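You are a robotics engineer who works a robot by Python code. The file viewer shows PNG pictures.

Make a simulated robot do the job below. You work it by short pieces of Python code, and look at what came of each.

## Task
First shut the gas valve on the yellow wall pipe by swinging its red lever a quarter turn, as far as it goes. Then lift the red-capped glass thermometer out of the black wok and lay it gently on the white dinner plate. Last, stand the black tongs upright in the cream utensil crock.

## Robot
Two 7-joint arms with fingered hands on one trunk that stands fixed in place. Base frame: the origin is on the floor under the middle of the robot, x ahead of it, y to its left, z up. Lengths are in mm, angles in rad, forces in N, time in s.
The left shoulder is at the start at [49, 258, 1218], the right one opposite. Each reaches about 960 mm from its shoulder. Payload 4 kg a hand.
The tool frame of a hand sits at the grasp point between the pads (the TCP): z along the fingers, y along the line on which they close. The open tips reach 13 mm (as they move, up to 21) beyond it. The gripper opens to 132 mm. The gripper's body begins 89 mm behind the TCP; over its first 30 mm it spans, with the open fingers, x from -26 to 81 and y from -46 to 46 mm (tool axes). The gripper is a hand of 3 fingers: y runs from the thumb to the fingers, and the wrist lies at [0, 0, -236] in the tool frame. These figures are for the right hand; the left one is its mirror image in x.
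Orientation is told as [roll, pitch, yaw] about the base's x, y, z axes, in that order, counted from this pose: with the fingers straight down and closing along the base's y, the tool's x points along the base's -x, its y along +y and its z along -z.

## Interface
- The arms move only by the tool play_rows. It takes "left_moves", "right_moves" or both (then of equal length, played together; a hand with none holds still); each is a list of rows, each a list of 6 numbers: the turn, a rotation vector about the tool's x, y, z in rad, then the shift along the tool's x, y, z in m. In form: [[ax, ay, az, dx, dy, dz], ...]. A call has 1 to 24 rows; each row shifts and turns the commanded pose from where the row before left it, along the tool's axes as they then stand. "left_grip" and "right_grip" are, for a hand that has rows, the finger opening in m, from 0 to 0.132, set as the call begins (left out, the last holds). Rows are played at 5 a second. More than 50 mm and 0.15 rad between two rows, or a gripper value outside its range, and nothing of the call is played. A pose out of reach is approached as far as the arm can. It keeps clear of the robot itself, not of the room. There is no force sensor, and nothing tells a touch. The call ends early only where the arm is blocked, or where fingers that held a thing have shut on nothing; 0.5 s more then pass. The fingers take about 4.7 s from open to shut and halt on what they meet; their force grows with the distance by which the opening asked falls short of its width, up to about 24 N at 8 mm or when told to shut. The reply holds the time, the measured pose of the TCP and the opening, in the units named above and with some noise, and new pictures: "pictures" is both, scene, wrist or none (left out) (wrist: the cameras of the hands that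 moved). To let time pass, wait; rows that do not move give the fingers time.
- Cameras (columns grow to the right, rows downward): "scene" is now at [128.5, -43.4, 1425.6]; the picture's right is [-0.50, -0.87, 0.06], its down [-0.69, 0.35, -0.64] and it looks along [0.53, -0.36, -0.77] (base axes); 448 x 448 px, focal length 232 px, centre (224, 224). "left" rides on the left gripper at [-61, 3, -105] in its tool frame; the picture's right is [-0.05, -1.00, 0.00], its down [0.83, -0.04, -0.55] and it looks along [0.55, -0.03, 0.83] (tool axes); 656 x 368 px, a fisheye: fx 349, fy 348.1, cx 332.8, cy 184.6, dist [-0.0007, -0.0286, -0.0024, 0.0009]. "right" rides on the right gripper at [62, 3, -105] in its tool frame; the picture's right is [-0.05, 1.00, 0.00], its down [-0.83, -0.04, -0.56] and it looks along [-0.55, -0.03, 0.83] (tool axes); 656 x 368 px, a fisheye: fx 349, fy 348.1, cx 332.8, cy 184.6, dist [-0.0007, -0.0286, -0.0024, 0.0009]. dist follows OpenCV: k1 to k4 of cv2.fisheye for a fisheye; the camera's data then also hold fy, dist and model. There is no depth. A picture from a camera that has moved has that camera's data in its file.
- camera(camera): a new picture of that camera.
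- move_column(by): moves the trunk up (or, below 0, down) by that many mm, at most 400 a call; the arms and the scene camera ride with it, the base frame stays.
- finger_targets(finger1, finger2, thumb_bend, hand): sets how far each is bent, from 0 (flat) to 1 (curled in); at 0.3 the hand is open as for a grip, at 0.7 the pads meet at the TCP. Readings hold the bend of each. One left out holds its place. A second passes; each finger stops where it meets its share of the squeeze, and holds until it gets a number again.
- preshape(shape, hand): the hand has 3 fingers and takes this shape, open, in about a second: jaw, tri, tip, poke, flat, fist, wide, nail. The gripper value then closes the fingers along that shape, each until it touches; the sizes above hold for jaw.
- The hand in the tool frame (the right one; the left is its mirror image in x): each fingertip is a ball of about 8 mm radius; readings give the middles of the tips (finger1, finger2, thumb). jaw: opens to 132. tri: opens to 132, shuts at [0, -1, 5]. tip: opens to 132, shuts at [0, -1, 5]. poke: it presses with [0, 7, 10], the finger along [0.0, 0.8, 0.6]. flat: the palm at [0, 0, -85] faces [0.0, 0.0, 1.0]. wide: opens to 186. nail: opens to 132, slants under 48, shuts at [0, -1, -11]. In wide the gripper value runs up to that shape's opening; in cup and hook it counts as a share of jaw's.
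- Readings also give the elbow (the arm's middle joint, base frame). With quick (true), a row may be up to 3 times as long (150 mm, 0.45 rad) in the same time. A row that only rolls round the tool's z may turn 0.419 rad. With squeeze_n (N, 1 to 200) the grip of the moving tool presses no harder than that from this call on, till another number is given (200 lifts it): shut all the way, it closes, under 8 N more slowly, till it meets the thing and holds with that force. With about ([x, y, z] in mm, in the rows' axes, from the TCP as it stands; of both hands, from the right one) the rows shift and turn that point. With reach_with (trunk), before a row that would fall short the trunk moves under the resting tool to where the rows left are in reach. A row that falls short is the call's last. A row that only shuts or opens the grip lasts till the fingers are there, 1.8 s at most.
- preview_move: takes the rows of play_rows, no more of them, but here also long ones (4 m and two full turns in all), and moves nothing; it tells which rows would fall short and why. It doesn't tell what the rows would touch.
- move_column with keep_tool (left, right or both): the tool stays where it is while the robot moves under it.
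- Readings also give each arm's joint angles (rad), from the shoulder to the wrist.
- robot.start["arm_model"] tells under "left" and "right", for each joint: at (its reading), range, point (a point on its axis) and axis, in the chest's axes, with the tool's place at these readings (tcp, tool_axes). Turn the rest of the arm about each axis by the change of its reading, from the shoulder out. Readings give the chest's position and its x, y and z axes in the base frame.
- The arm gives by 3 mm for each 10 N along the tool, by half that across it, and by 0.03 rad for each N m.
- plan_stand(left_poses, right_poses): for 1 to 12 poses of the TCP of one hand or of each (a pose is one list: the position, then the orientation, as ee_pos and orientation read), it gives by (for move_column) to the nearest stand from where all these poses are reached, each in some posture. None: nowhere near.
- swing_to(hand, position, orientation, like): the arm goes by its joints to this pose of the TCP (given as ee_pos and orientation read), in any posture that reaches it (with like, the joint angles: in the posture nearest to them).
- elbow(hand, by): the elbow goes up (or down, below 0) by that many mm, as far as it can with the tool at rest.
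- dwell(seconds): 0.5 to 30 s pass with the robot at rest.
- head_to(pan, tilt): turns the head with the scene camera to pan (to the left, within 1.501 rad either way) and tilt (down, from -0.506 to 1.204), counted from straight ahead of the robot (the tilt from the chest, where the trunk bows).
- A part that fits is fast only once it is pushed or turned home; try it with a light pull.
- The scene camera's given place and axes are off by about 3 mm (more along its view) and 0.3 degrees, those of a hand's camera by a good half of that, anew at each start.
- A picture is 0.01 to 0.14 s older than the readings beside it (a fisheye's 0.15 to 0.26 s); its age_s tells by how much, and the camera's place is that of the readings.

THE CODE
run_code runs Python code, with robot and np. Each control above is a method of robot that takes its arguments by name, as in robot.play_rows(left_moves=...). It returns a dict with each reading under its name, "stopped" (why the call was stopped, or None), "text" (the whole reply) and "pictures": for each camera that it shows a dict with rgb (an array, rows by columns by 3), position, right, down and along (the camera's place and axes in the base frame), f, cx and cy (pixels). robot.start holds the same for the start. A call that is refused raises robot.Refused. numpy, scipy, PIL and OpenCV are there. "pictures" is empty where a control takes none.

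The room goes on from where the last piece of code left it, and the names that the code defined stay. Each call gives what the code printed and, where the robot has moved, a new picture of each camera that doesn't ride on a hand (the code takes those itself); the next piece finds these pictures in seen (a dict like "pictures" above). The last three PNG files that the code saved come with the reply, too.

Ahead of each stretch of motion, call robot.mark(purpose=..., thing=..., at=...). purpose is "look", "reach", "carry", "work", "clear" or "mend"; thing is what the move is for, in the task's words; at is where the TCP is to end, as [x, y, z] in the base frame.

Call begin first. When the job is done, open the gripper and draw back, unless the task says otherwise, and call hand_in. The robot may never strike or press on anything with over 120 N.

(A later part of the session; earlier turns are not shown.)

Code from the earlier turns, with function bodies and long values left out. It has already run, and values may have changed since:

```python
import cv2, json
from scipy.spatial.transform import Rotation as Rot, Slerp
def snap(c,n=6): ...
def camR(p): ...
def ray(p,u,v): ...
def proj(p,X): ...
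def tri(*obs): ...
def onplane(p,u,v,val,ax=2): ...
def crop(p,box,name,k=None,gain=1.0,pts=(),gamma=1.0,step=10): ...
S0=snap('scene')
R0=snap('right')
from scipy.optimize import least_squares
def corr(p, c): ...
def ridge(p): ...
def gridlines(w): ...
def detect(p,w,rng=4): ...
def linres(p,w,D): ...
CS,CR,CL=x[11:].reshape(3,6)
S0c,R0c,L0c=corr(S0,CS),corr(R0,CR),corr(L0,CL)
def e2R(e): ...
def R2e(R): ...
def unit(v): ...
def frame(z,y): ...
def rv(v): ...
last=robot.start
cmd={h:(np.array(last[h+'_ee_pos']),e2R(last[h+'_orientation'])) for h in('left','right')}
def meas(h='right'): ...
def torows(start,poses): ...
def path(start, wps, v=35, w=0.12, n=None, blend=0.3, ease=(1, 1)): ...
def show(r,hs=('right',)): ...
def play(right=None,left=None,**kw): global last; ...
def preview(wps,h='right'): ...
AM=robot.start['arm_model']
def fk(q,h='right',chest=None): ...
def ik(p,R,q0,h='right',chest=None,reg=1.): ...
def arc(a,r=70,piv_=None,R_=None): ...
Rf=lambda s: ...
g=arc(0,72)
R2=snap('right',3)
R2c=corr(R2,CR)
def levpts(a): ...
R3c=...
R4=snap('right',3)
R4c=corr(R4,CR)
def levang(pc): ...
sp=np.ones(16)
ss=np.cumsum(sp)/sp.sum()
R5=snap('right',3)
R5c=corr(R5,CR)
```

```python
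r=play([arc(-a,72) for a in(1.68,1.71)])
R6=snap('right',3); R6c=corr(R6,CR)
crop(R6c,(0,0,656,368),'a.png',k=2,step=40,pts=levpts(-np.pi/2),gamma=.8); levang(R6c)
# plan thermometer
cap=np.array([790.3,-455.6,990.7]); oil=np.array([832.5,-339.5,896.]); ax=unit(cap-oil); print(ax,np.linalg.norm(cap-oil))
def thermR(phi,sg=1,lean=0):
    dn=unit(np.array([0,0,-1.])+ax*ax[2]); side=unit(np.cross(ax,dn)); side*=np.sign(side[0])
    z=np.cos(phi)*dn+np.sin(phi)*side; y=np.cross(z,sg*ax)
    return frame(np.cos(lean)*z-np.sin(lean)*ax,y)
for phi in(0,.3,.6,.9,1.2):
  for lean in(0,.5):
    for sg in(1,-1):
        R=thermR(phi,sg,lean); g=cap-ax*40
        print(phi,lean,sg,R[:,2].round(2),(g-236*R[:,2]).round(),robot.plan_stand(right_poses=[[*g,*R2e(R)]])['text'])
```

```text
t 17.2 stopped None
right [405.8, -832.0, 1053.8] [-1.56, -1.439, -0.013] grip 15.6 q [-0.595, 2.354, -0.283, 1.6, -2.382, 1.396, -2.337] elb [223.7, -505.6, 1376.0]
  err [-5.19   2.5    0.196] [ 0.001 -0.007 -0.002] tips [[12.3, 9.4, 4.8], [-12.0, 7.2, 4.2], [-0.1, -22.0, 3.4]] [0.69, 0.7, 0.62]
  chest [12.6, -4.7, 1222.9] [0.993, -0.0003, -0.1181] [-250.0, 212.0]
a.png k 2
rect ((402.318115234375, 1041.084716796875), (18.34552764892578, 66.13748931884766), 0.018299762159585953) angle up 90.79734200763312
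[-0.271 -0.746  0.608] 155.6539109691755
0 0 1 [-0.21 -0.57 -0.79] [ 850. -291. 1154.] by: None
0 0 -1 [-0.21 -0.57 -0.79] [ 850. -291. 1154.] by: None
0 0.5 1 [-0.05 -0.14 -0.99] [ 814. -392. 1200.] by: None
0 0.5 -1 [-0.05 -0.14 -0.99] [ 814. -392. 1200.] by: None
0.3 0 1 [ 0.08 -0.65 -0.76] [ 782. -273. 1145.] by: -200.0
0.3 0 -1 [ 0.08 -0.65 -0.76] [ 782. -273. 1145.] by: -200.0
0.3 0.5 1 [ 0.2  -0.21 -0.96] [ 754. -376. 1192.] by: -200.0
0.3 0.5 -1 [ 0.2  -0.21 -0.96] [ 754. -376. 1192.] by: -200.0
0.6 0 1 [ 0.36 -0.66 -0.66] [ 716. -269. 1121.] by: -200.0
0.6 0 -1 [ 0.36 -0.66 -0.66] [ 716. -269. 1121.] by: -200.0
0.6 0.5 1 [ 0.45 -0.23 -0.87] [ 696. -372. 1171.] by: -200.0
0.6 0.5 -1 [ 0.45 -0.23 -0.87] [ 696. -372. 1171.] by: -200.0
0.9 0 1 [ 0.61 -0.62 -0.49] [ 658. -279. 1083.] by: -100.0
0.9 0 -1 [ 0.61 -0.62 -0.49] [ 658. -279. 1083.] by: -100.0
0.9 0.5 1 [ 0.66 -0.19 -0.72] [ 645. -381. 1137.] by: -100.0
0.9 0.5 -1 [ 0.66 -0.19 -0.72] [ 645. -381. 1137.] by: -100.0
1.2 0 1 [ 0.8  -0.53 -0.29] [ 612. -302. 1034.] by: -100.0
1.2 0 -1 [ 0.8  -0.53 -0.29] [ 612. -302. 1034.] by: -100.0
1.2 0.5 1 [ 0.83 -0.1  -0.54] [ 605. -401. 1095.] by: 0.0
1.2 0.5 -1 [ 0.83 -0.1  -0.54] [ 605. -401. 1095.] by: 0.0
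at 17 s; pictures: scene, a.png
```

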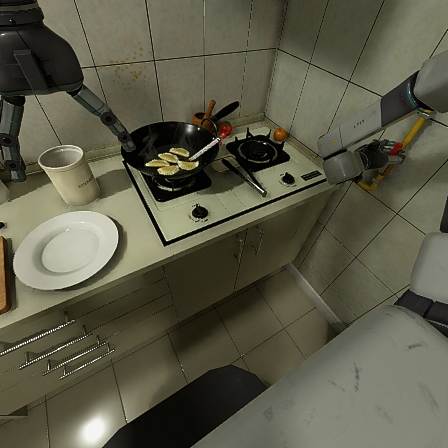

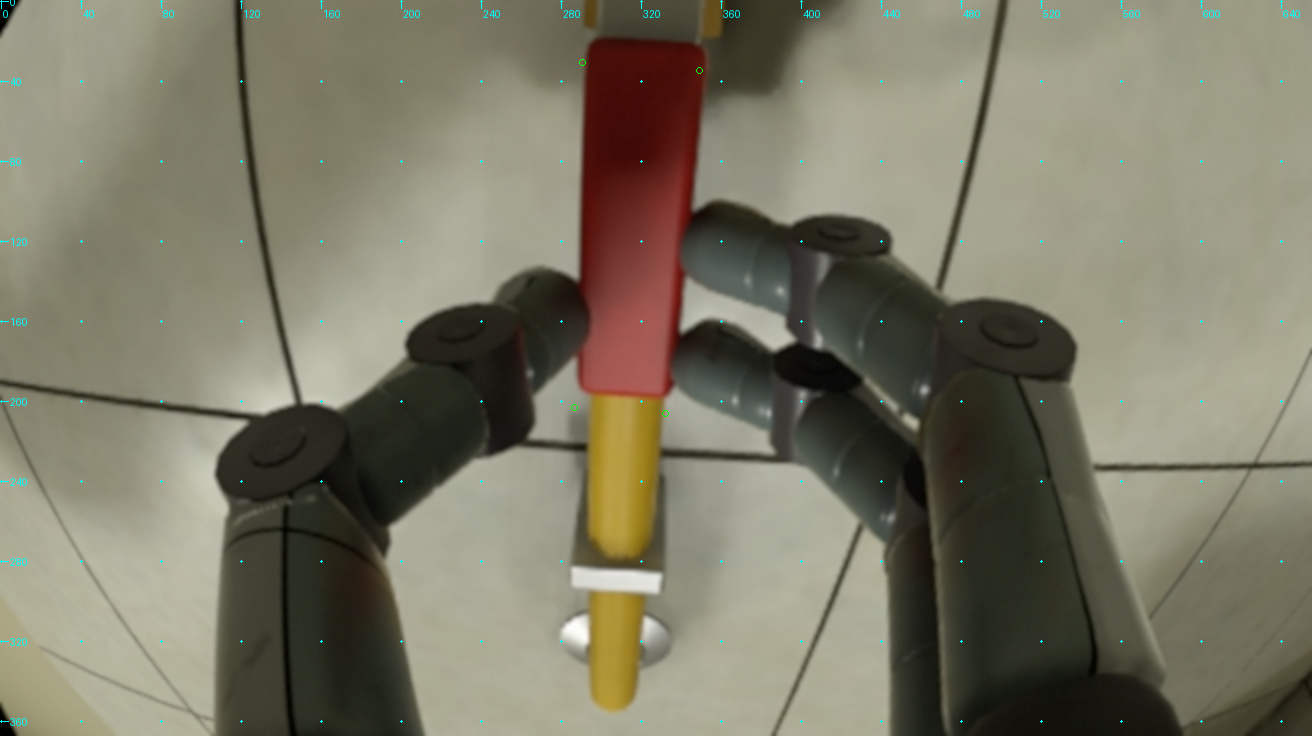

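```python
crop(S0,(112,90,250,190),'a.png',k=9,gamma=.5)
crop(R0,(335,255,520,368),'b.png',k=7,gamma=.45)
crop(R0,(570,130,656,290),'c.png',k=6,gamma=.9)
def circfit(obs,x0,zfix=None):
    def f(x):
        z=x[2] if zfix is None else zfix
        return [np.linalg.norm(onplane(p,u,v,z)[:2]-x[:2])-x[3] for p,u,v in obs]
    s=least_squares(f,x0); return s.x,np.round(s.fun,1)
print('plate',circfit([(S0c,*a) for a in[(12.3,263),(20,280.5),(50,288.7),(80,281),(100,268),(118.3,235),(108,215.5),(85,209.7),(50,218.5),(25,237.5)]],[620,50,840,130],840))
print('well',circfit([(S0c,*a) for a in[(41.3,255),(60,272),(80,266.5),(98.7,242),(80,227.7),(60,231)]],[620,50,822,130],822))
print('crock base',circfit([(S0c,*a) for a in[(66,202),(78,205.3),(90,202),(97,196),(99.5,189)]],[820,50,815,50],815))
for z in(960,975,990): print('crock rim',circfit([(S0c,*a) for a in[(37.7,159),(43,166.3),(55,168),(70,164.3),(80,157.5),(83.3,151),(78,145.3),(66,143.6),(50,147.8)]],[820,50,z,50],z))
print('rivets',tri((S0c,198.7,128),(R0c,395,333)),tri((S0c,213,138),(R0c,381,328.7)))
print('hob',tri((S0c,311.5,170),(R0c,161,207)),tri((S0c,301,175.8),(R0c,194.7,206.5)),tri((S0c,305.5,180.5),(R0c,191,193.3)))
```

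```text
a.png k 9
b.png k 7
c.png k 6
plate (array([671.903, 121.326, 839.993, 136.094]), array([ 1.7,  1.6,  0.3, -0.5, -1.4, -0.8,  2. ,  1.1, -1.4, -2.5]))
well (array([673.152, 124.411, 822.063,  78.385]), array([-3.2,  1.1,  0.9, -0.9, -2.1,  4.2]))
crock base (array([-799958.417, -137630.721,     815.   ,  812581.961]), array([ 23.9, -15.7, -23.4,  -7.9,  23.1]))
crock rim (array([936.892,  60.4  , 798.264,  65.296]), array([-0.7,  1.1,  1.9, -0.8, -2.6,  0.3,  1.5,  1.8, -2.4]))
crock rim (array([910.799,  56.968, 974.932,  63.183]), array([-0.7,  1.1,  1.8, -0.7, -2.5,  0.2,  1.4,  1.7, -2.4]))
crock rim (array([884.705,  53.536, 757.162,  61.069]), array([-0.7,  1. ,  1.8, -0.7, -2.4,  0.2,  1.4,  1.6, -2.3]))
rivets (array([ 826.544, -380.512,  992.13 ]), [[1.4, 5.3], [0.7, 9.4]]) (array([ 783.163, -409.538,  988.491]), [[0.1, 0.5], [0.0, 1.0]])
hob (array([ 636.392, -829.205,  812.391]), [[0.6, 1.0], [0.5, 2.6]]) (array([ 620.021, -742.448,  827.677]), [[0.0, 0.1], [0.0, 0.1]]) (array([ 591.725, -742.928,  824.151]), [[-0.0, -0.0], [-0.0, -0.1]])
at 17 s; pictures: a.png, b.png, c.png
```

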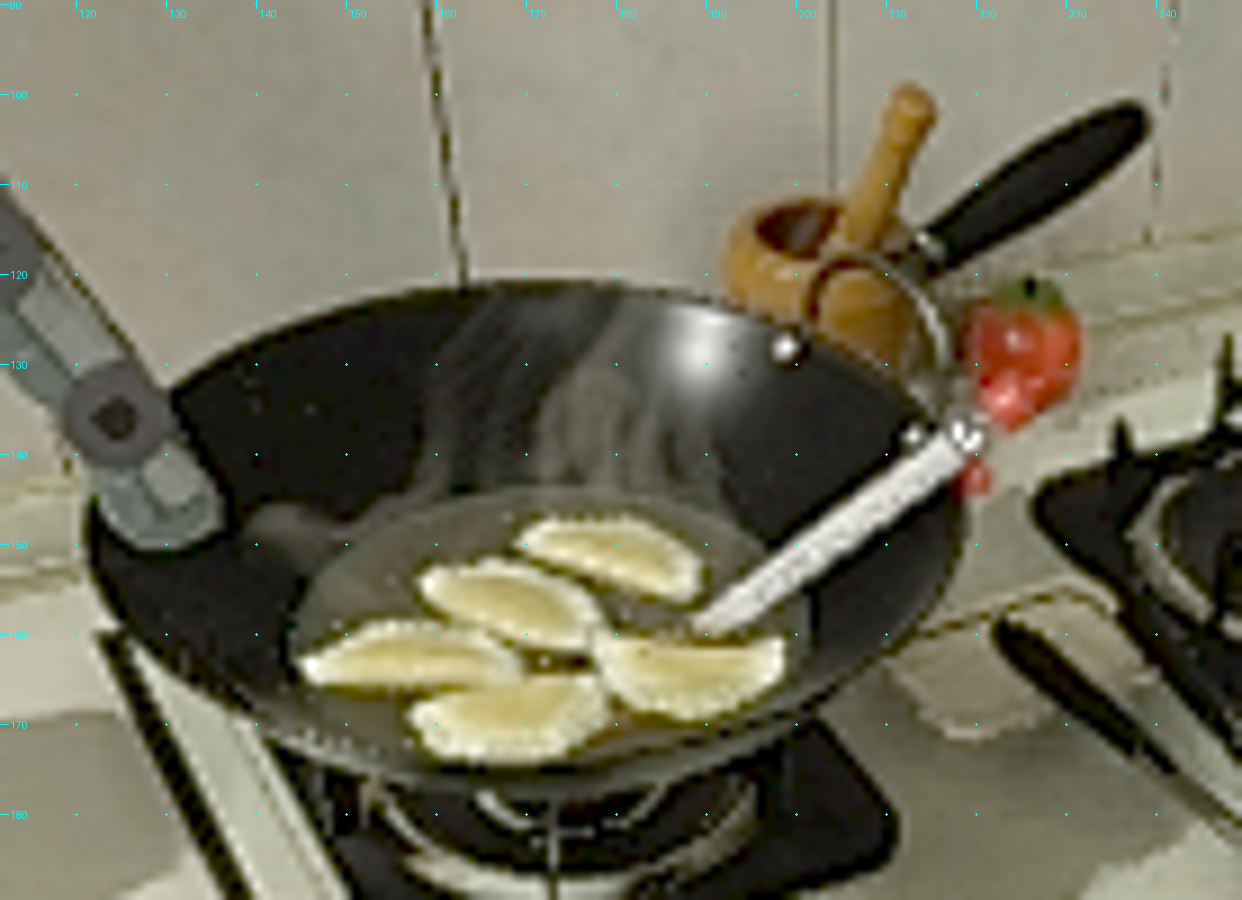

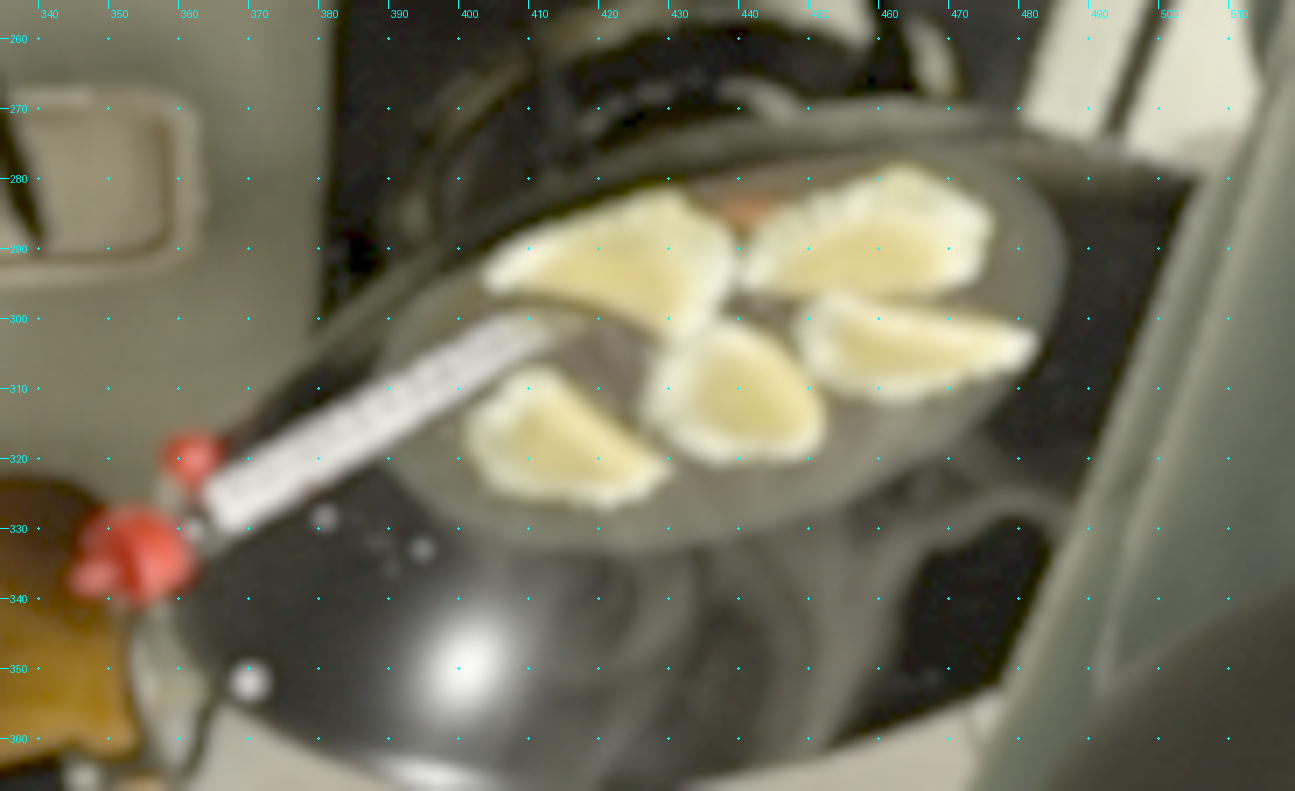

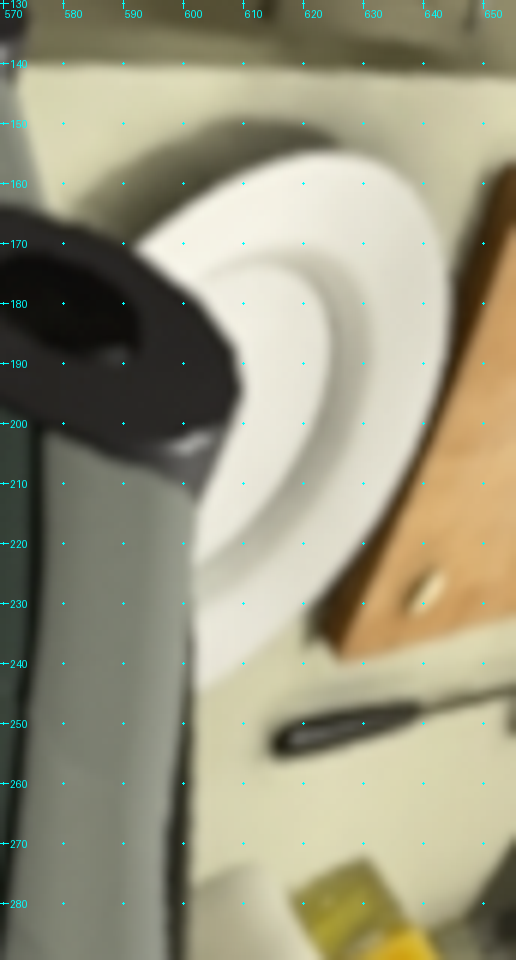

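```python
print('wok',circfit([(S0c,*a) for a in[(121,148),(125,159),(141,171.5),(170,177.8),(211,161),(219,146),(210,133),(195,124.3),(170,120.7),(150,124),(131,132.3)]]+[(R0c,*a) for a in[(378,304),(358.5,340),(366,356.5),(460,268.5),(500,278),(470,356),(440,364)]],[830,-280,950,160]))
print('rivet',tri((S0c,198.7,128),(R0c,370,352)))
print('handle ferrule',tri((S0c,214.3,116),(R0c,346,366)))
print('plate',circfit([(S0c,*a) for a in[(12.3,263),(20,280.5),(50,288.7),(80,281),(100,268),(118.3,235),(108,215.5),(85,209.7),(50,218.5),(25,237.5)]]+[(R0c,*a) for a in[(592.5,170),(610,158),(625,154.3),(640,163),(644.5,180),(638,210),(620,232),(602,244.5)]],[620,50,840,130]))
def chestguess(dz):
    th=.12+.35*(-dz/200); return np.array([14+130*(-dz/200),-2.5,1222+dz]),rv([0,th,0])
def sim(start,wps,q,chest,h='right',every=3):
    ps=path(start,wps,ease=(0,0))
    for i,(p,R) in enumerate(ps):
        q,e=ik(p,R,q,h,chest)
        if i%every==0 or i==len(ps)-1: print('  ',p.round(),q.round(2),round(e,1),fk(q,h,chest)[2][3].round(),fk(q,h,chest)[2][5].round())
    return q
g=cap-ax*15
rng=np.random.default_rng(0)
def sols(p,R,chest,n=40):
    lo,hi=np.array(AM['right']['range']).T; out=[]
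    for _ in range(n):
        q,e=ik(p,R,rng.uniform(lo,hi),'right',chest,reg=.01)
        if e<1: out.append((fk(q,'right',chest)[2][3],q))
    out.sort(key=lambda a:(a[1][5]>0,a[0][2]))
    for e,q in out[::max(1,len(out)//8)]: print('   ',e.round(),q.round(2))
for sg in(1,-1):
    print('sg',sg); R=thermR(.75,sg,.1); sols(g,R,chestguess(-200))
print('plate');
for yaw in(-1.57,0,1.57): print(yaw); sols(np.array([640,60,845.]),e2R([0,0,yaw]),chestguess(-200),20)
print('tongs'); sols(np.array([630,-530,840.]),e2R([0,-.35,.1]),chestguess(-200))
print('crock'); sols(np.array([910,57,1190.]),e2R([0,-1.22,.4])@rv([0,0,np.pi]),chestguess(-200))
```

```text
wok (array([ 854.027, -279.167,  956.299,  171.826]), array([-3. , -5.8, -0.6,  9. , -5.4, -1.2, -5.7,  1.6,  5.4,  0.6,  0.8, -1.2, -3.4,  4.3, 10.6, -5.9,  3.5, -3.7]))
rivet (array([ 925.327, -422.488,  955.101]), [[-0.0, -0.1], [0.0, -0.2]])
handle ferrule (array([ 892.487, -473.269, 1005.417]), [[0.1, 0.5], [-0.1, 0.9]])
plate (array([658.394, 117.052, 854.109, 133.337]), array([ 1.4,  1. , -0.6, -1.5, -2.4, -1.6,  1.4,  0.8, -1.4, -2.5,  3.6,  2.6,  0.7, -3.6, -3.4,  8.3,  1. , -3.8]))
sg 1
    [ 459. -308.  822.] [ 1.37  0.16 -0.14  1.65 -0.44 -1.89  2.94]
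    [ 458. -320.  823.] [ 1.37  0.2  -0.17  1.66 -0.4  -1.9   2.97]
    [ 436. -423.  858.] [ 1.42  0.55 -0.48  1.74  0.04 -1.98 -2.97]
    [ 467. -146.  865.] [ 1.49 -0.37  0.37  1.57 -1.04 -1.54  2.57]
    [ 401. -510.  955.] [ 1.73  0.91 -1.    1.83  0.53 -1.89 -2.58]
    [ 332. -443. 1248.] [ 0.    2.54  0.33  1.91  1.34 -1.11 -2.06]
    [ 449. -363.  829.] [ 1.36  0.31  0.04  1.79  2.8   1.95 -0.41]
    [ 356. -506. 1158.] [-0.32  2.25  0.94  1.56 -1.97  1.43  0.62]
    [ 349. -485. 1195.] [-0.18  2.35  0.7   1.55 -1.84  1.31  0.67]
sg -1
    [ 467. -232.  828.] [ 1.39 -0.08  0.07  1.6  -0.72 -1.75 -0.39]
    [ 467. -146.  866.] [ 1.49 -0.37  0.37  1.57 -1.04 -1.54 -0.57]
    [ 424. -464.  890.] [ 1.5   0.7  -0.65  1.78  0.24 -1.97  0.33]
    [ 382. -531. 1020.] [ 2.08  1.02 -1.43  1.86  0.75 -1.77  0.73]
    [ 350. -515. 1150.] [ 2.83  0.92 -2.33  1.9   1.09 -1.45  0.96]
    [ 332. -443. 1248.] [ 0.    2.54  0.33  1.91  1.34 -1.11  1.08]
    [ 462. -150.  854.] [ 1.46 -0.37  0.52  1.89  2.15  1.56  2.24]
    [ 462. -150.  854.] [ 1.46 -0.37  0.52  1.89  2.15  1.56  2.24]
    [ 350. -490. 1188.] [ 2.94  0.81 -2.4   1.55 -1.87  1.33 -2.48]
plate
-1.57
    [ 511. -274.  940.] [ 1.8   0.13 -1.15  1.69  1.37 -1.98  1.47]
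    [ 511. -274.  940.] [ 1.8   0.13 -1.15  1.69  1.37 -1.98  1.47]
    [ 516. -295. 1000.] [ 2.    0.2  -1.34  1.7   1.56 -1.79  1.49]
    [ 515. -299. 1023.] [ 2.07  0.21 -1.42  1.7   1.63 -1.72  1.49]
    [ 504. -299. 1096.] [ 2.31  0.21 -1.66  1.69  1.83 -1.51  1.46]
    [ 510. -291. 1074.] [ 2.25  0.19 -1.66  1.32 -1.36  1.57 -2.02]
    [ 436. -222. 1225.] [ 2.81 -0.05 -2.44  1.41 -0.51  1.1  -2.34]
    [ 421. -204. 1239.] [ 2.88 -0.11 -2.54  1.44 -0.37  1.06 -2.42]
0
    [ 511. -274.  940.] [ 1.8   0.13 -1.15  1.69  1.37 -1.98 -0.1 ]
    [ 511. -274.  940.] [ 1.8   0.13 -1.15  1.69  1.37 -1.98 -0.1 ]
    [ 511. -274.  940.] [ 1.8   0.13 -1.15  1.69  1.37 -1.98 -0.1 ]
    [ 511. -302. 1060.] [ 2.19  0.22 -1.54  1.7   1.73 -1.61 -0.09]
1.57
    [ 511. -274.  940.] [ 1.8   0.13 -1.15  1.69  1.37 -1.98 -1.67]
    [ 512. -264.  945.] [ 1.81  0.1  -1.05  1.33 -1.94  1.98  1.09]
    [ 512. -264.  945.] [ 1.81  0.1  -1.05  1.33 -1.94  1.98  1.09]
    [ 516. -289. 1034.] [ 2.11  0.18 -1.47  1.31 -1.53  1.7   1.14]
    [ 489. -277. 1144.] [ 2.49  0.14 -2.    1.34 -1.04  1.36  1.05]
tongs
    [ 216. -570.  873.] [ 0.54  1.13  0.32  2.08  1.23 -1.77 -1.32]
    [ 177. -599.  988.] [ 2.71  1.69 -2.07  2.09  1.48 -1.42 -1.25]
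    [ 171. -599. 1029.] [ 1.58  1.69 -1.01  2.09  1.56 -1.3  -1.25]
    [ 437. -220. 1224.] [ 2.79 -0.19  2.2   1.73 -1.93 -1.04 -2.97]
    [ 188. -599.  986.] [-0.15  1.47  0.82  1.72 -1.61  1.43  1.55]
    [ 186. -599. 1000.] [-0.59  1.5   1.22  1.72 -1.57  1.39  1.55]
    [ 484. -163. 1121.] [ 2.42 -0.37  1.8   2.09  1.65  1.4  -0.24]
    [ 212. -516. 1227.] [ 0.43  2.32 -0.5   1.79 -0.67  0.7   1.18]
    [ 403. -243. 1261.] [ 2.94 -0.12  2.21  2.08  1.26  0.89 -0.18]
    [ 241. -466. 1269.] [ 0.32  2.54 -0.6   1.86 -0.23  0.57  0.87]
crock
    [ 490. -126.  974.] [ 1.84 -0.37 -0.3   1.17  0.06 -1.33  1.77]
    [ 490. -126.  974.] [ 1.84 -0.37 -0.3   1.17  0.06 -1.33  1.77]
    [ 501. -156.  976.] [ 1.86 -0.27 -0.44  1.2   0.19 -1.32  1.87]
    [ 516. -271. 1042.] [ 2.1   0.12 -1.03  1.29  0.68 -1.15  2.27]
    [ 507. -299. 1084.] [ 2.24  0.21 -1.27  1.31  0.84 -1.04  2.4 ]
    [ 486. -316. 1139.] [ 2.44  0.26 -1.56  1.34  1.02 -0.89  2.54]
    [ 514. -274. 1060.] [ 2.13  0.11 -0.8   1.02 -2.38  1.12 -1.23]
    [ 505. -292. 1094.] [ 2.25  0.18 -1.04  1.   -2.18  1.03 -1.14]
at 17 s; pictures: none, as the robot has not moved
```

```python
Rt=thermR(.5,1,.15); gT=cap-ax*62; pS=np.array([735,-365,1095.])
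print(Rt[:,2],pS-236*Rt[:,2],gT-150*Rt[:,2])
ch0=(np.array(last['chest position']),np.array(last['chest axes']).T)
pr=np.array([440,-680,1110.]); Rr=rv([0,0,.25])@arc(-1.25)[1]
q=np.array(last['right_joint angles'])
qr=sim(cmd['right'],[([407,-780,1058],arc(-1.62)[1]),(pr,Rr)],q,ch0)
lo,hi=np.array(AM['right']['range']).T
c=[]
for _ in range(150):
    q,e=ik(pS,Rt,rng.uniform(lo,hi),'right',ch0,reg=.01)
    if e<1 and q[1]<1.5 and q[5]>0:
        X=np.array([fk(qr+(q-qr)*s,'right',ch0)[0] for s in np.linspace(0,1,21)]); d=unit(pS-pr)
        dev=np.linalg.norm(np.cross(X-pr,d),axis=1).max()
        c.append((fk(q,'right',ch0)[2][3][2],q,dev,X.min(0),X.max(0)))
c.sort(key=lambda a:a[0])
for a in c: print(round(a[0]),a[1].round(2),round(a[2]),a[3].round(),a[4].round())
print('left'); 
RL=e2R([0,-.3,.35])
sim(cmd['left'],[([470,400,1190],RL)],np.array(last['left_joint angles']),ch0,'left')
preview([([470,400,1190],RL)],'left')
```

```text
[ 0.306 -0.547 -0.78 ] [ 662.857 -235.992 1278.979] [ 761.255 -327.359 1069.915]
   [ 409. -804. 1056.] [-0.6   2.37 -0.24  1.65 -2.37  1.46 -2.29] 0.0 [ 228. -503. 1379.] [ 409. -567. 1056.]
   [ 424. -727. 1085.] [-0.44  2.42 -0.21  1.9  -2.41  1.55 -2.06] 0.0 [ 208. -490. 1415.] [ 393. -493. 1088.]
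   [ 440. -680. 1110.] [-0.35  2.44 -0.17  2.04 -2.47  1.6  -1.91] 0.0 [ 192. -484. 1433.] [ 382. -451. 1110.]
1061 [ 1.11  0.03  0.04  1.37  2.53  1.9  -0.25] 348 [ 325. -680.  981.] [ 735. -323. 1389.]
1062 [ 1.11  0.05  0.01  1.36  2.56  1.91 -0.23] 346 [ 323. -681.  982.] [ 735. -324. 1389.]
1068 [ 1.13 -0.24  0.34  1.42  2.16  1.73 -0.43] 365 [ 338. -680.  978.] [ 735. -313. 1395.]
1074 [ 1.15  0.19 -0.15  1.33  2.77  1.95 -0.11] 339 [ 313. -688.  985.] [ 735. -332. 1392.]
1078 [ 1.16  0.22 -0.19  1.32  2.82  1.96 -0.08] 337 [ 311. -690.  986.] [ 735. -333. 1393.]
1079 [ 1.16  0.22 -0.2   1.32  2.83  1.96 -0.07] 337 [ 311. -690.  986.] [ 735. -334. 1393.]
1079 [ 1.16  0.22 -0.2   1.32  2.83  1.96 -0.07] 337 [ 311. -690.  986.] [ 735. -334. 1393.]
1084 [ 1.17 -0.37  0.49  1.44  2.    1.63 -0.5 ] 376 [ 324. -680.  981.] [ 735. -312. 1407.]
1084 [ 1.17 -0.37  0.49  1.44  2.    1.63 -0.5 ] 376 [ 324. -680.  981.] [ 735. -312. 1407.]
1084 [ 1.17 -0.37  0.49  1.44  2.    1.63 -0.5 ] 376 [ 324. -680.  981.] [ 735. -312. 1407.]
1084 [ 1.17 -0.37  0.49  1.44  2.    1.63 -0.5 ] 376 [ 324. -680.  981.] [ 735. -312. 1407.]
1084 [ 1.17 -0.37  0.49  1.44  2.    1.63 -0.5 ] 376 [ 324. -680.  981.] [ 735. -312. 1407.]
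1084 [ 1.17 -0.37  0.49  1.44  2.    1.63 -0.5 ] 376 [ 324. -680.  981.] [ 735. -312. 1407.]
1084 [ 1.17 -0.37  0.49  1.44  2.    1.63 -0.5 ] 376 [ 324. -680.  981.] [ 735. -312. 1407.]
1155 [ 1.4   0.51 -0.76  1.19 -2.83  1.91  0.28] 167 [ 382. -788.  952.] [ 735. -365. 1121.]
1155 [ 1.4   0.51 -0.76  1.19 -2.83  1.91  0.28] 167 [ 382. -788.  952.] [ 735. -365. 1121.]
1155 [ 1.4   0.51 -0.76  1.19 -2.83  1.91  0.28] 167 [ 382. -788.  952.] [ 735. -365. 1121.]
1155 [ 1.4   0.51 -0.76  1.19 -2.83  1.91  0.28] 167 [ 382. -788.  952.] [ 735. -365. 1121.]
1155 [ 1.4   0.51 -0.76  1.19 -2.83  1.91  0.28] 167 [ 382. -788.  952.] [ 735. -365. 1121.]
1155 [ 1.4   0.51 -0.76  1.19 -2.83  1.91  0.28] 167 [ 382. -788.  952.] [ 735. -365. 1121.]
1155 [ 1.4   0.51 -0.76  1.19 -2.83  1.91  0.28] 167 [ 382. -788.  952.] [ 735. -365. 1121.]
1155 [ 1.4   0.51 -0.76  1.19 -2.83  1.91  0.28] 167 [ 382. -788.  952.] [ 735. -365. 1121.]
1177 [ 1.48  0.55 -0.91  1.17 -2.69  1.87  0.35] 177 [ 369. -791.  938.] [ 735. -365. 1121.]
1177 [ 1.48  0.55 -0.91  1.17 -2.69  1.87  0.35] 177 [ 369. -791.  938.] [ 735. -365. 1121.]
1181 [ 1.5   0.56 -0.94  1.16 -2.67  1.86  0.36] 179 [ 367. -791.  935.] [ 735. -365. 1120.]
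1187 [ 1.52  0.57 -0.99  1.16 -2.63  1.85  0.38] 183 [ 363. -792.  931.] [ 735. -365. 1120.]
1202 [ 1.58  0.59 -1.09  1.14 -2.54  1.82  0.42] 191 [ 355. -794.  921.] [ 735. -365. 1119.]
1223 [ 1.67  0.6  -1.25  1.12 -2.42  1.77  0.47] 204 [ 343. -795.  906.] [ 735. -365. 1118.]
1243 [ 1.75  0.61 -1.4   1.11 -2.3   1.73  0.51] 218 [ 332. -796.  890.] [ 735. -365. 1118.]
1259 [ 1.82  0.61 -1.52  1.1  -2.21  1.69  0.54] 231 [ 324. -795.  878.] [ 735. -365. 1117.]
1261 [ 1.83  0.61 -1.54  1.1  -2.2   1.68  0.54] 233 [ 323. -795.  876.] [ 735. -365. 1117.]
1280 [ 1.91  0.6  -1.69  1.09 -2.09  1.63  0.57] 250 [ 313. -795.  859.] [ 735. -365. 1116.]
1291 [ 1.95  0.59 -1.77  1.08 -2.03  1.59  0.59] 261 [ 307. -795.  848.] [ 735. -365. 1115.]
1292 [ 1.96  0.59 -1.78  1.08 -2.02  1.59  0.59] 262 [ 307. -795.  847.] [ 735. -365. 1115.]
1306 [ 2.01  0.57 -1.89  1.07 -1.94  1.55  0.61] 276 [ 300. -794.  833.] [ 735. -365. 1114.]
1308 [ 2.02  0.57 -1.91  1.07 -1.93  1.54  0.61] 279 [ 298. -793.  831.] [ 735. -365. 1114.]
1312 [ 2.04  0.56 -1.94  1.07 -1.91  1.53  0.61] 282 [ 297. -793.  827.] [ 735. -365. 1114.]
1364 [ 2.23  0.44 -2.38  1.06 -1.56  1.34  0.64] 350 [ 270. -785.  771.] [ 735. -365. 1110.]
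1382 [ 2.29  0.37 -2.54  1.06 -1.42  1.26  0.63] 379 [ 261. -780.  750.] [ 735. -363. 1110.]
1382 [ 2.29  0.37 -2.54  1.06 -1.42  1.26  0.63] 379 [ 261. -780.  750.] [ 735. -363. 1110.]
1406 [ 2.38 -0.37  2.54  1.28  0.16  0.76  0.01] 602 [ -73. -842.  977.] [ 735. -365. 1651.]
1406 [ 2.38 -0.37  2.54  1.28  0.16  0.76  0.01] 602 [ -73. -842.  977.] [ 735. -365. 1651.]
1406 [ 2.38 -0.37  2.54  1.28  0.16  0.76  0.01] 602 [ -73. -842.  977.] [ 735. -365. 1651.]
1406 [ 2.38 -0.37  2.54  1.28  0.16  0.76  0.01] 602 [ -73. -842.  977.] [ 735. -365. 1651.]
1406 [ 2.38 -0.37  2.54  1.28  0.16  0.76  0.01] 602 [ -73. -842.  977.] [ 735. -365. 1651.]
1406 [ 2.38 -0.37  2.54  1.28  0.16  0.76  0.01] 602 [ -73. -842.  977.] [ 735. -365. 1651.]
1406 [ 2.38 -0.37  2.54  1.28  0.16  0.76  0.01] 602 [ -73. -842.  977.] [ 735. -365. 1651.]
1406 [ 2.38 -0.37  2.54  1.28  0.16  0.76  0.01] 602 [ -73. -842.  977.] [ 735. -365. 1651.]
1406 [ 2.38 -0.37  2.54  1.28  0.16  0.76  0.01] 602 [ -73. -842.  977.] [ 735. -365. 1651.]
1406 [ 2.38 -0.37  2.54  1.28  0.16  0.76  0.01] 602 [ -73. -842.  977.] [ 735. -365. 1651.]
left
   [ 488.   18. 1210.] [ 1.91  0.35 -1.28  1.42 -1.43  1.95 -0.42] 0.0 [ 368.  343. 1302.] [ 482.   17. 1446.]
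   [ 483.  122. 1204.] [ 1.89  0.64 -1.26  1.65 -1.46  1.96 -0.41] 0.0 [ 331.  434. 1289.] [ 460.  116. 1439.]
   [ 478.  226. 1199.] [ 1.88  0.93 -1.23  1.8  -1.5   1.96 -0.49] 0.0 [ 271.  509. 1273.] [ 438.  215. 1432.]
   [ 473.  331. 1194.] [ 1.86  1.2  -1.2   1.88 -1.56  1.92 -0.63] 0.0 [ 194.  562. 1257.] [ 418.  312. 1423.]
   [ 470.  400. 1190.] [ 1.85  1.37 -1.2   1.88 -1.61  1.87 -0.75] 0.0 [ 142.  583. 1247.] [ 404.  376. 1416.]
every row is in reach
left fingertips at the last pose, as now bent (base frame): [[456.0, 474.0, 1190.0], [435.0, 467.0, 1183.0], [496.0, 330.0, 1188.0]]
at 17 s; pictures: scene
```

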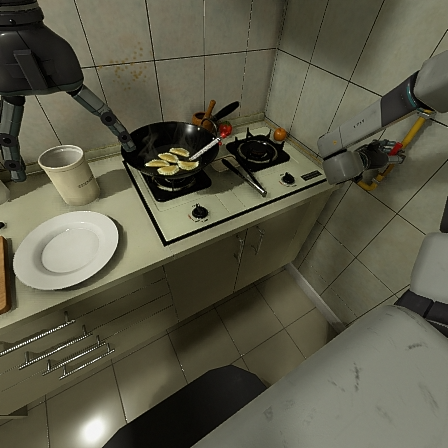

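```python
Rp=e2R([0,0,1.2])
def mixR(A,B,s): return A@rv(s*Rot.from_matrix(A.T@B).as_rotvec())
print(Rot.from_matrix(Rr.T@Rt).as_rotvec())
def swingtwist(A,B,s,sign=None):
    za,zb=A[:,2],B[:,2]; c=np.cross(za,zb); ang=np.arctan2(np.linalg.norm(c),za@zb); c=c/max(np.linalg.norm(c),1e-9)
    tw=Rot.from_matrix((rv(c*ang)@A).T@B).as_rotvec()[2]
    if sign and tw*sign<0: tw+=sign*2*np.pi
    return rv(c*ang*s)@A@rv([0,0,tw*s])
wps=[([407,-780,1058],arc(-1.62)[1]),(pr,Rr)]+[(pr+(pS-pr)*s,swingtwist(Rr,Rt,s,1)) for s in(.25,.5,.75,1)]
preview(wps)
w2=wps+[([650,-100,1000],mixR(Rt,Rp,.6)),([600,50,900],Rp)]
preview(w2)
sim(cmd['right'],w2,np.array(last['right_joint angles']),ch0)
def selfmotion(p,R,q,chest,sgn=-1,n=200):
    out=[]; prev=None
    for i in range(n):
        a,A,pt=fk(q,'right',chest); J=[];E=[]
        for k in range(7):
            d=np.zeros(7); d[k]=1e-5; b,B,pt2=fk(q+d,'right',chest); J.append(np.r_[b-a,300*Rot.from_matrix(B@A.T).as_rotvec()]/1e-5); E.append((pt2[3][2]-pt[3][2])/1e-5)
        v=np.linalg.svd(np.array(J).T)[2][-1]
        if (prev is None and sgn*(v@E)<0) or (prev is not None and v@prev<0): v=-v
        prev=v; qn=q+.05*v
        if (qn<lo+.03).any() or (qn>hi-.03).any(): break
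        q,e=ik(p,R,qn,'right',chest); out.append((pt[3],q))
    return out
q=qr
for p,R in wps[2:]:
    q,e=ik(p,R,q,'right',ch0); o=selfmotion(p,R,q,ch0); print(p,e)
    for a in o[::15]+o[-1:]: print('    ',a[0].round(),a[1].round(2))
```

```text
[-1.287  0.289 -2.646]
every row is in reach
right fingertips at the last pose, as now bent (base frame): [[724.0, -375.0, 1096.0], [732.0, -355.0, 1086.0], [756.0, -366.0, 1103.0]]
right hand would fall short: row 7, 8 (row 7: joint 1, 2 at its end (1 is at the shoulder); short by 279.0 mm and 0.401 rad; another posture of the arm reaches the last pose; with reach_with the robot looks for a place from which the rows are in reach)
right fingertips at the last pose, as now bent (base frame): [[586.0, 44.0, 896.0], [598.0, 66.0, 897.0], [620.0, 44.0, 897.0]]
   [ 408. -800. 1056.] [-0.59  2.37 -0.24  1.66 -2.36  1.47 -2.28] 0.0 [ 228. -502. 1380.] [ 409. -563. 1056.]
   [ 429. -715. 1092.] [-0.42  2.43 -0.2   1.94 -2.43  1.56 -2.02] 0.0 [ 203. -488. 1420.] [ 390. -481. 1095.]
   [ 457. -661. 1109.] [-0.35  2.39 -0.07  2.02 -2.44  1.62 -1.81] 0.0 [ 186. -496. 1424.] [ 401. -432. 1122.]
   [ 488. -629. 1108.] [-0.37  2.3   0.1   1.98 -2.4   1.64 -1.61] 0.0 [ 183. -512. 1406.] [ 428. -403. 1144.]
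   [ 519. -596. 1106.] [-0.44  2.25  0.28  1.93 -2.36  1.65 -1.37] 0.0 [ 191. -521. 1388.] [ 454. -376. 1163.]
   [ 549. -563. 1104.] [-0.55  2.24  0.46  1.85 -2.28  1.66 -1.1 ] 0.0 [ 209. -518. 1375.] [ 484. -350. 1183.]
   [ 580. -531. 1103.] [-0.66  2.26  0.62  1.76 -2.22  1.64 -0.81] 0.0 [ 228. -511. 1366.] [ 511. -327. 1202.]
   [ 610. -498. 1101.] [-0.76  2.31  0.75  1.65 -2.14  1.62 -0.52] 0.0 [ 251. -498. 1358.] [ 541. -305. 1220.]
   [ 641. -465. 1100.] [-0.85  2.36  0.87  1.53 -2.06  1.6  -0.24] 0.0 [ 272. -482. 1350.] [ 571. -286. 1237.]
   [ 672. -433. 1098.] [-0.93  2.43  0.97  1.39 -2.    1.57  0.05] 0.0 [ 294. -464. 1341.] [ 601. -268. 1252.]
   [ 702. -400. 1097.] [-1.01  2.51  1.06  1.23 -1.92  1.55  0.32] 0.0 [ 317. -440. 1330.] [ 634. -251. 1267.]
   [ 724. -359. 1090.] [-1.12  2.54  1.25  1.15 -1.95  1.57  0.58] 6.7 [ 332. -430. 1306.] [ 648. -232. 1276.]
   [ 707. -278. 1064.] [-1.12  2.54  1.25  1.27 -1.81  1.55  0.81] 30.6 [ 332. -430. 1306.] [ 620. -194. 1270.]
   [ 677. -183. 1030.] [-1.12  2.54  1.23  1.41 -1.65  1.47  1.  ] 61.1 [ 332. -430. 1305.] [ 584. -158. 1257.]
   [647. -91. 992.] [-1.12  2.54  1.18  1.53 -1.5   1.31  1.15] 96.0 [ 332. -431. 1304.] [ 551. -135. 1236.]
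   [619.  -6. 937.] [-1.12  2.54  1.09  1.63 -1.37  1.08  1.27] 134.6 [ 332. -432. 1301.] [ 523. -126. 1199.]
   [600.  50. 900.] [-1.12  2.54  1.02  1.69 -1.29  0.91  1.32] 164.8 [ 332. -432. 1299.] [ 504. -125. 1174.]
[ 513.75 -601.25 1106.25] 0.003292568001239597
     [ 189. -514. 1399.] [-0.42  2.25  0.24  1.95 -2.38  1.64 -1.4 ]
     [ 155. -574. 1300.] [-0.63  1.9   0.64  2.   -2.68  1.83 -1.69]
     [ 142. -588. 1247.] [-1.05  1.77  1.14  2.03 -2.83  1.89 -1.83]
[ 587.5 -522.5 1102.5] 0.0039788798713725135
     [ 233. -499. 1379.] [-0.65  2.3   0.6   1.75 -2.18  1.6  -0.72]
     [ 224. -543. 1296.] [-0.99  2.08  1.1   1.78 -2.45  1.8  -0.9 ]
     [ 222. -548. 1277.] [-1.1   2.05  1.24  1.79 -2.51  1.83 -0.95]
[ 661.25 -443.75 1098.75] 0.0034350228185476353
     [ 284. -463. 1360.] [-0.85  2.42  0.87  1.46 -1.98  1.53 -0.03]
     [ 286. -493. 1298.] [-1.12  2.3   1.28  1.48 -2.23  1.71 -0.13]
[ 735. -365. 1095.] 8.11209181977857
at 17 s; pictures: scene
```

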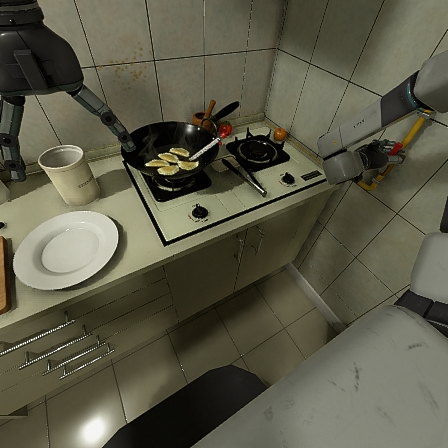

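```python
def bestswing(qa,chest,pg,Rg,q0,wpos=1.,wrot=150):
    pa=fk(qa,'right',chest)[0]
    def f(q):
        pb,Rb,_=fk(q,'right',chest); d=unit(pb-pa)
        X=np.array([fk(qa+(q-qa)*s,'right',chest)[0] for s in(.25,.5,.75)])
        L=np.array([pa+(pb-pa)*s for s in(.25,.5,.75)])
        return np.r_[np.cross(X-pa,d).ravel(),.3*(X-L).ravel(),wpos*(pb-pg),wrot*Rot.from_matrix(Rb@Rg.T).as_rotvec()]
    l=lo+.2; h=hi-.2; h[1]=1.25
    s=least_squares(f,np.clip(q0,l+.01,h-.01),bounds=(l,h)); return s.x,s.cost
def showswing(qa,qb,chest):
    for s in np.linspace(0,1,7):
        p,R,pt=fk(qa+(qb-qa)*s,'right',chest); print('    ',p.round(),R[:,2].round(2),R[:,0].round(2),pt[3].round(),pt[5].round())
q=qr
for p,R in wps[1:4]:
    q,e=ik(p,R,q,'right',ch0)
    for q0 in([1.4,.6,-.8,1.2,-2.6,1.8,.3],[1.6,.7,-1,1.6,.5,-1.7,-2.5]):
        qb,cst=bestswing(q,ch0,pS,Rt,np.array(q0)); print(p,q.round(2),qb.round(2),round(cst)); showswing(q,qb,ch0)
```

```text
[ 440. -680. 1110.] [-0.35  2.44 -0.17  2.04 -2.47  1.6  -1.91] [ 0.96  0.69 -0.14  1.69 -2.66  1.81  0.05] 14613
     [ 440. -680. 1110.] [ 0.25 -0.97 -0.  ] [ 0.31  0.08 -0.95] [ 192. -484. 1433.] [ 382. -451. 1110.]
     [ 427. -708. 1102.] [ 0.13 -0.98 -0.15] [ 0.8   0.19 -0.57] [ 123. -548. 1386.] [ 396. -477. 1137.]
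     [ 434. -712. 1076.] [ 0.09 -0.93 -0.34] [ 1.    0.1  -0.01] [  82. -588. 1309.] [ 413. -491. 1157.]
     [ 469. -685. 1048.] [ 0.13 -0.83 -0.54] [ 0.86 -0.17  0.47] [  80. -600. 1218.] [ 437. -489. 1176.]
     [ 530. -627. 1038.] [ 0.25 -0.67 -0.69] [ 0.52 -0.51  0.68] [ 118. -584. 1135.] [ 470. -468. 1202.]
     [ 604. -538. 1061.] [ 0.42 -0.47 -0.78] [ 0.16 -0.81  0.57] [ 186. -541. 1081.] [ 506. -427. 1244.]
     [ 670. -420. 1125.] [ 0.58 -0.24 -0.78] [-0.08 -0.97  0.23] [ 267. -474. 1066.] [ 533. -365. 1309.]
[ 440. -680. 1110.] [-0.35  2.44 -0.17  2.04 -2.47  1.6  -1.91] [ 1.69  0.82 -1.58  1.59  0.86 -1.54 -2.29] 29962
     [ 440. -680. 1110.] [ 0.25 -0.97 -0.  ] [ 0.31  0.08 -0.95] [ 192. -484. 1433.] [ 382. -451. 1110.]
     [ 387. -641.  955.] [ 0.09 -0.63 -0.77] [ 0.56  0.67 -0.48] [ 100. -549. 1395.] [ 367. -493. 1138.]
     [ 501. -496.  945.] [ 0.51  0.07 -0.86] [0.71 0.54 0.46] [  54. -588. 1313.] [ 380. -512. 1148.]
     [ 642. -461. 1071.] [ 0.92  0.21 -0.34] [ 0.38 -0.19  0.91] [  68. -601. 1225.] [ 425. -512. 1150.]
     [ 729. -510. 1133.] [ 0.98 -0.14 -0.12] [-0.02 -0.74  0.67] [ 135. -587. 1167.] [ 497. -478. 1160.]
     [ 771. -489. 1098.] [ 0.83 -0.38 -0.41] [-0.21 -0.89  0.39] [ 225. -547. 1164.] [ 575. -400. 1195.]
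     [ 740. -394. 1081.] [ 0.47 -0.45 -0.76] [-0.19 -0.89  0.42] [ 304. -487. 1219.] [ 628. -287. 1260.]
[ 513.75 -601.25 1106.25] [-0.41  2.28  0.22  1.95 -2.36  1.62 -1.38] [ 0.97  0.77 -0.27  1.79 -2.66  1.76  0.18] 12185
     [ 514. -601. 1106.] [ 0.29 -0.93 -0.22] [ 0.85  0.35 -0.39] [ 189. -514. 1399.] [ 446. -381. 1159.]
     [ 482. -658. 1117.] [ 0.19 -0.93 -0.32] [0.98 0.17 0.08] [ 124. -564. 1357.] [ 438. -439. 1194.]
     [ 469. -680. 1097.] [ 0.16 -0.87 -0.46] [ 0.87 -0.1   0.48] [  85. -593. 1288.] [ 432. -474. 1206.]
     [ 487. -664. 1066.] [ 0.2  -0.77 -0.6 ] [ 0.61 -0.38  0.7 ] [  82. -600. 1208.] [ 439. -481. 1208.]
     [ 536. -608. 1049.] [ 0.31 -0.64 -0.7 ] [ 0.3  -0.64  0.71] [ 116. -585. 1136.] [ 462. -457. 1215.]
     [ 603. -518. 1067.] [ 0.47 -0.48 -0.74] [ 0.04 -0.83  0.56] [ 180. -548. 1089.] [ 492. -404. 1242.]
     [ 663. -399. 1128.] [ 0.63 -0.31 -0.71] [-0.11 -0.94  0.31] [ 256. -492. 1077.] [ 514. -326. 1296.]
[ 513.75 -601.25 1106.25] [-0.41  2.28  0.22  1.95 -2.36  1.62 -1.38] [ 2.01  0.7  -2.02  1.54  1.06 -1.45 -2.16] 15290
     [ 514. -601. 1106.] [ 0.29 -0.93 -0.22] [ 0.85  0.35 -0.39] [ 189. -514. 1399.] [ 446. -381. 1159.]
     [ 473. -574.  988.] [ 0.23 -0.45 -0.86] [0.91 0.41 0.03] [  97. -569. 1356.] [ 418. -468. 1192.]
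     [ 562. -458. 1009.] [ 0.62  0.23 -0.75] [ 0.77 -0.01  0.63] [  62. -598. 1271.] [ 416. -511. 1187.]
     [ 678. -435. 1110.] [ 0.92  0.3  -0.24] [ 0.39 -0.66  0.65] [  96. -597. 1191.] [ 460. -506. 1167.]
     [ 770. -445. 1126.] [ 0.99  0.   -0.17] [ 0.05 -0.95  0.29] [ 179. -571. 1160.] [ 537. -446. 1166.]
     [ 805. -403. 1084.] [ 0.84 -0.23 -0.49] [-0.15 -0.97  0.2 ] [ 267. -522. 1198.] [ 607. -348. 1201.]
     [ 749. -384. 1095.] [ 0.45 -0.53 -0.72] [-0.22 -0.85  0.48] [ 317. -458. 1293.] [ 644. -259. 1265.]
[ 587.5 -522.5 1102.5] [-0.63  2.32  0.57  1.74 -2.16  1.58 -0.71] [ 0.88  0.96 -0.34  1.88 -2.52  1.5   0.31] 14056
     [ 587. -523. 1103.] [ 0.31 -0.85 -0.44] [0.91 0.13 0.39] [ 233. -499. 1379.] [ 514. -323. 1205.]
     [ 545. -615. 1133.] [ 0.24 -0.85 -0.47] [ 0.76 -0.13  0.63] [ 159. -550. 1363.] [ 488. -414. 1244.]
     [ 510. -664. 1120.] [ 0.22 -0.8  -0.55] [ 0.52 -0.38  0.76] [ 103. -584. 1313.] [ 457. -474. 1251.]
     [ 507. -665. 1085.] [ 0.28 -0.71 -0.64] [ 0.27 -0.59  0.76] [  80. -600. 1244.] [ 441. -496. 1237.]
     [ 542. -616. 1055.] [ 0.4  -0.58 -0.71] [ 0.06 -0.75  0.66] [  93. -596. 1172.] [ 447. -478. 1222.]
     [ 602. -523. 1059.] [ 0.57 -0.42 -0.71] [-0.05 -0.88  0.48] [ 141. -573. 1116.] [ 468. -423. 1226.]
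     [ 661. -395. 1111.] [ 0.74 -0.24 -0.63] [-0.07 -0.96  0.28] [ 211. -532. 1091.] [ 486. -338. 1259.]
[ 587.5 -522.5 1102.5] [-0.63  2.32  0.57  1.74 -2.16  1.58 -0.71] [ 2.28  0.66 -2.36  1.64  1.19 -1.22 -2.06] 4900
     [ 587. -523. 1103.] [ 0.31 -0.85 -0.44] [0.91 0.13 0.39] [ 233. -499. 1379.] [ 514. -323. 1205.]
     [ 534. -551. 1042.] [ 0.29 -0.35 -0.89] [ 0.9  -0.22  0.38] [ 119. -563. 1361.] [ 464. -469. 1253.]
     [ 588. -484. 1064.] [ 0.66  0.26 -0.71] [ 0.69 -0.59  0.42] [  65. -597. 1277.] [ 433. -544. 1231.]
     [ 684. -453. 1128.] [ 0.91  0.34 -0.24] [ 0.38 -0.91  0.17] [  97. -597. 1192.] [ 469. -533. 1184.]
     [ 774. -403. 1123.] [ 0.96  0.17 -0.21] [ 0.14 -0.98 -0.13] [ 188. -568. 1170.] [ 546. -442. 1172.]
     [ 804. -333. 1083.] [ 0.85 -0.03 -0.53] [-0.05 -1.   -0.03] [ 273. -517. 1234.] [ 603. -326. 1208.]
     [ 744. -386. 1108.] [ 0.51 -0.49 -0.71] [-0.2  -0.87  0.45] [ 294. -453. 1357.] [ 622. -271. 1275.]
at 17 s; pictures: none, as the robot has not moved
```

```python
pr=np.array([445,-675,1085.]); Rr=rv([0,0,.25])@arc(-1.25)[1]
robot.mark(purpose='clear',thing='red lever of the gas valve',at=pr.tolist())
r=play([cmd['right']],right_grip=.046)
ps=path(cmd['right'],[([406,-785,1056],arc(-1.60)[1]),(pr,Rr)],n=12)
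pl=path(cmd['left'],[([450,410,1200],RL)],n=12)
r=play(ps,pl)
ch0=(np.array(last['chest position']),np.array(last['chest axes']).T)
qa=np.array(last['right_joint angles'])
S2=snap('scene'); S2c=corr(S2,CS); R7=snap('right',3); R7c=corr(R7,CR); L1=snap('left'); L1c=corr(L1,CL)
crop(R7c,(0,0,656,368),'a.png',k=2,step=40,pts=levpts(-np.pi/2),gamma=.8)
crop(L1c,(0,0,656,368),'b.png',k=2,step=40,gamma=.8)
```

```text
t 19.2 stopped None
right [410.2, -831.6, 1056.7] [-1.565, -1.431, -0.003] grip 47.2 q [-0.597, 2.358, -0.281, 1.593, -2.381, 1.389, -2.346] elb [225.4, -503.4, 1378.6]
  err [-0.79   2.9    3.096] [0.001 0.001 0.003] tips [[11.9, 31.4, 5.1], [-11.8, 31.2, 5.1], [-0.1, -31.8, 4.4]] [0.56, 0.56, 0.55]
  chest [13.5, -2.6, 1221.8] [0.9929, 0.0002, -0.1191] [-250.0, 212.0]
t 22.7 stopped None
right [442.9, -673.2, 1087.6] [1.578, -1.247, -2.898] grip 47.2 q [-0.408, 2.365, -0.113, 2.032, -2.525, 1.663, -1.913] elb [193.3, -498.6, 1410.3]
  err [-2.1  1.8  2.6] [-0.001 -0.003  0.   ] tips [[11.9, 31.4, 5.1], [-11.8, 31.2, 5.1], [-0.1, -31.8, 4.4]] [0.56, 0.56, 0.55]
left [448.8, 410.8, 1201.9] [-0.001, -0.294, 0.346] grip 132.1 q [2.124, 1.429, -1.442, 1.915, -1.541, 1.874, -0.761] elb [119.4, 590.8, 1255.8]
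  err [-1.2  0.8  1.9] [-0.003  0.005 -0.004] tips [[-11.8, 73.8, 4.4], [12.0, 74.0, 5.0], [0.4, -74.7, 4.1]] [0.3, 0.3, 0.3]
  chest [11.9, 1.5, 1221.4] [0.993, 0.0, -0.1181] [-250.0, 212.0]
a.png k 2
b.png k 2
at 23 s; pictures: scene, a.png, b.png
```

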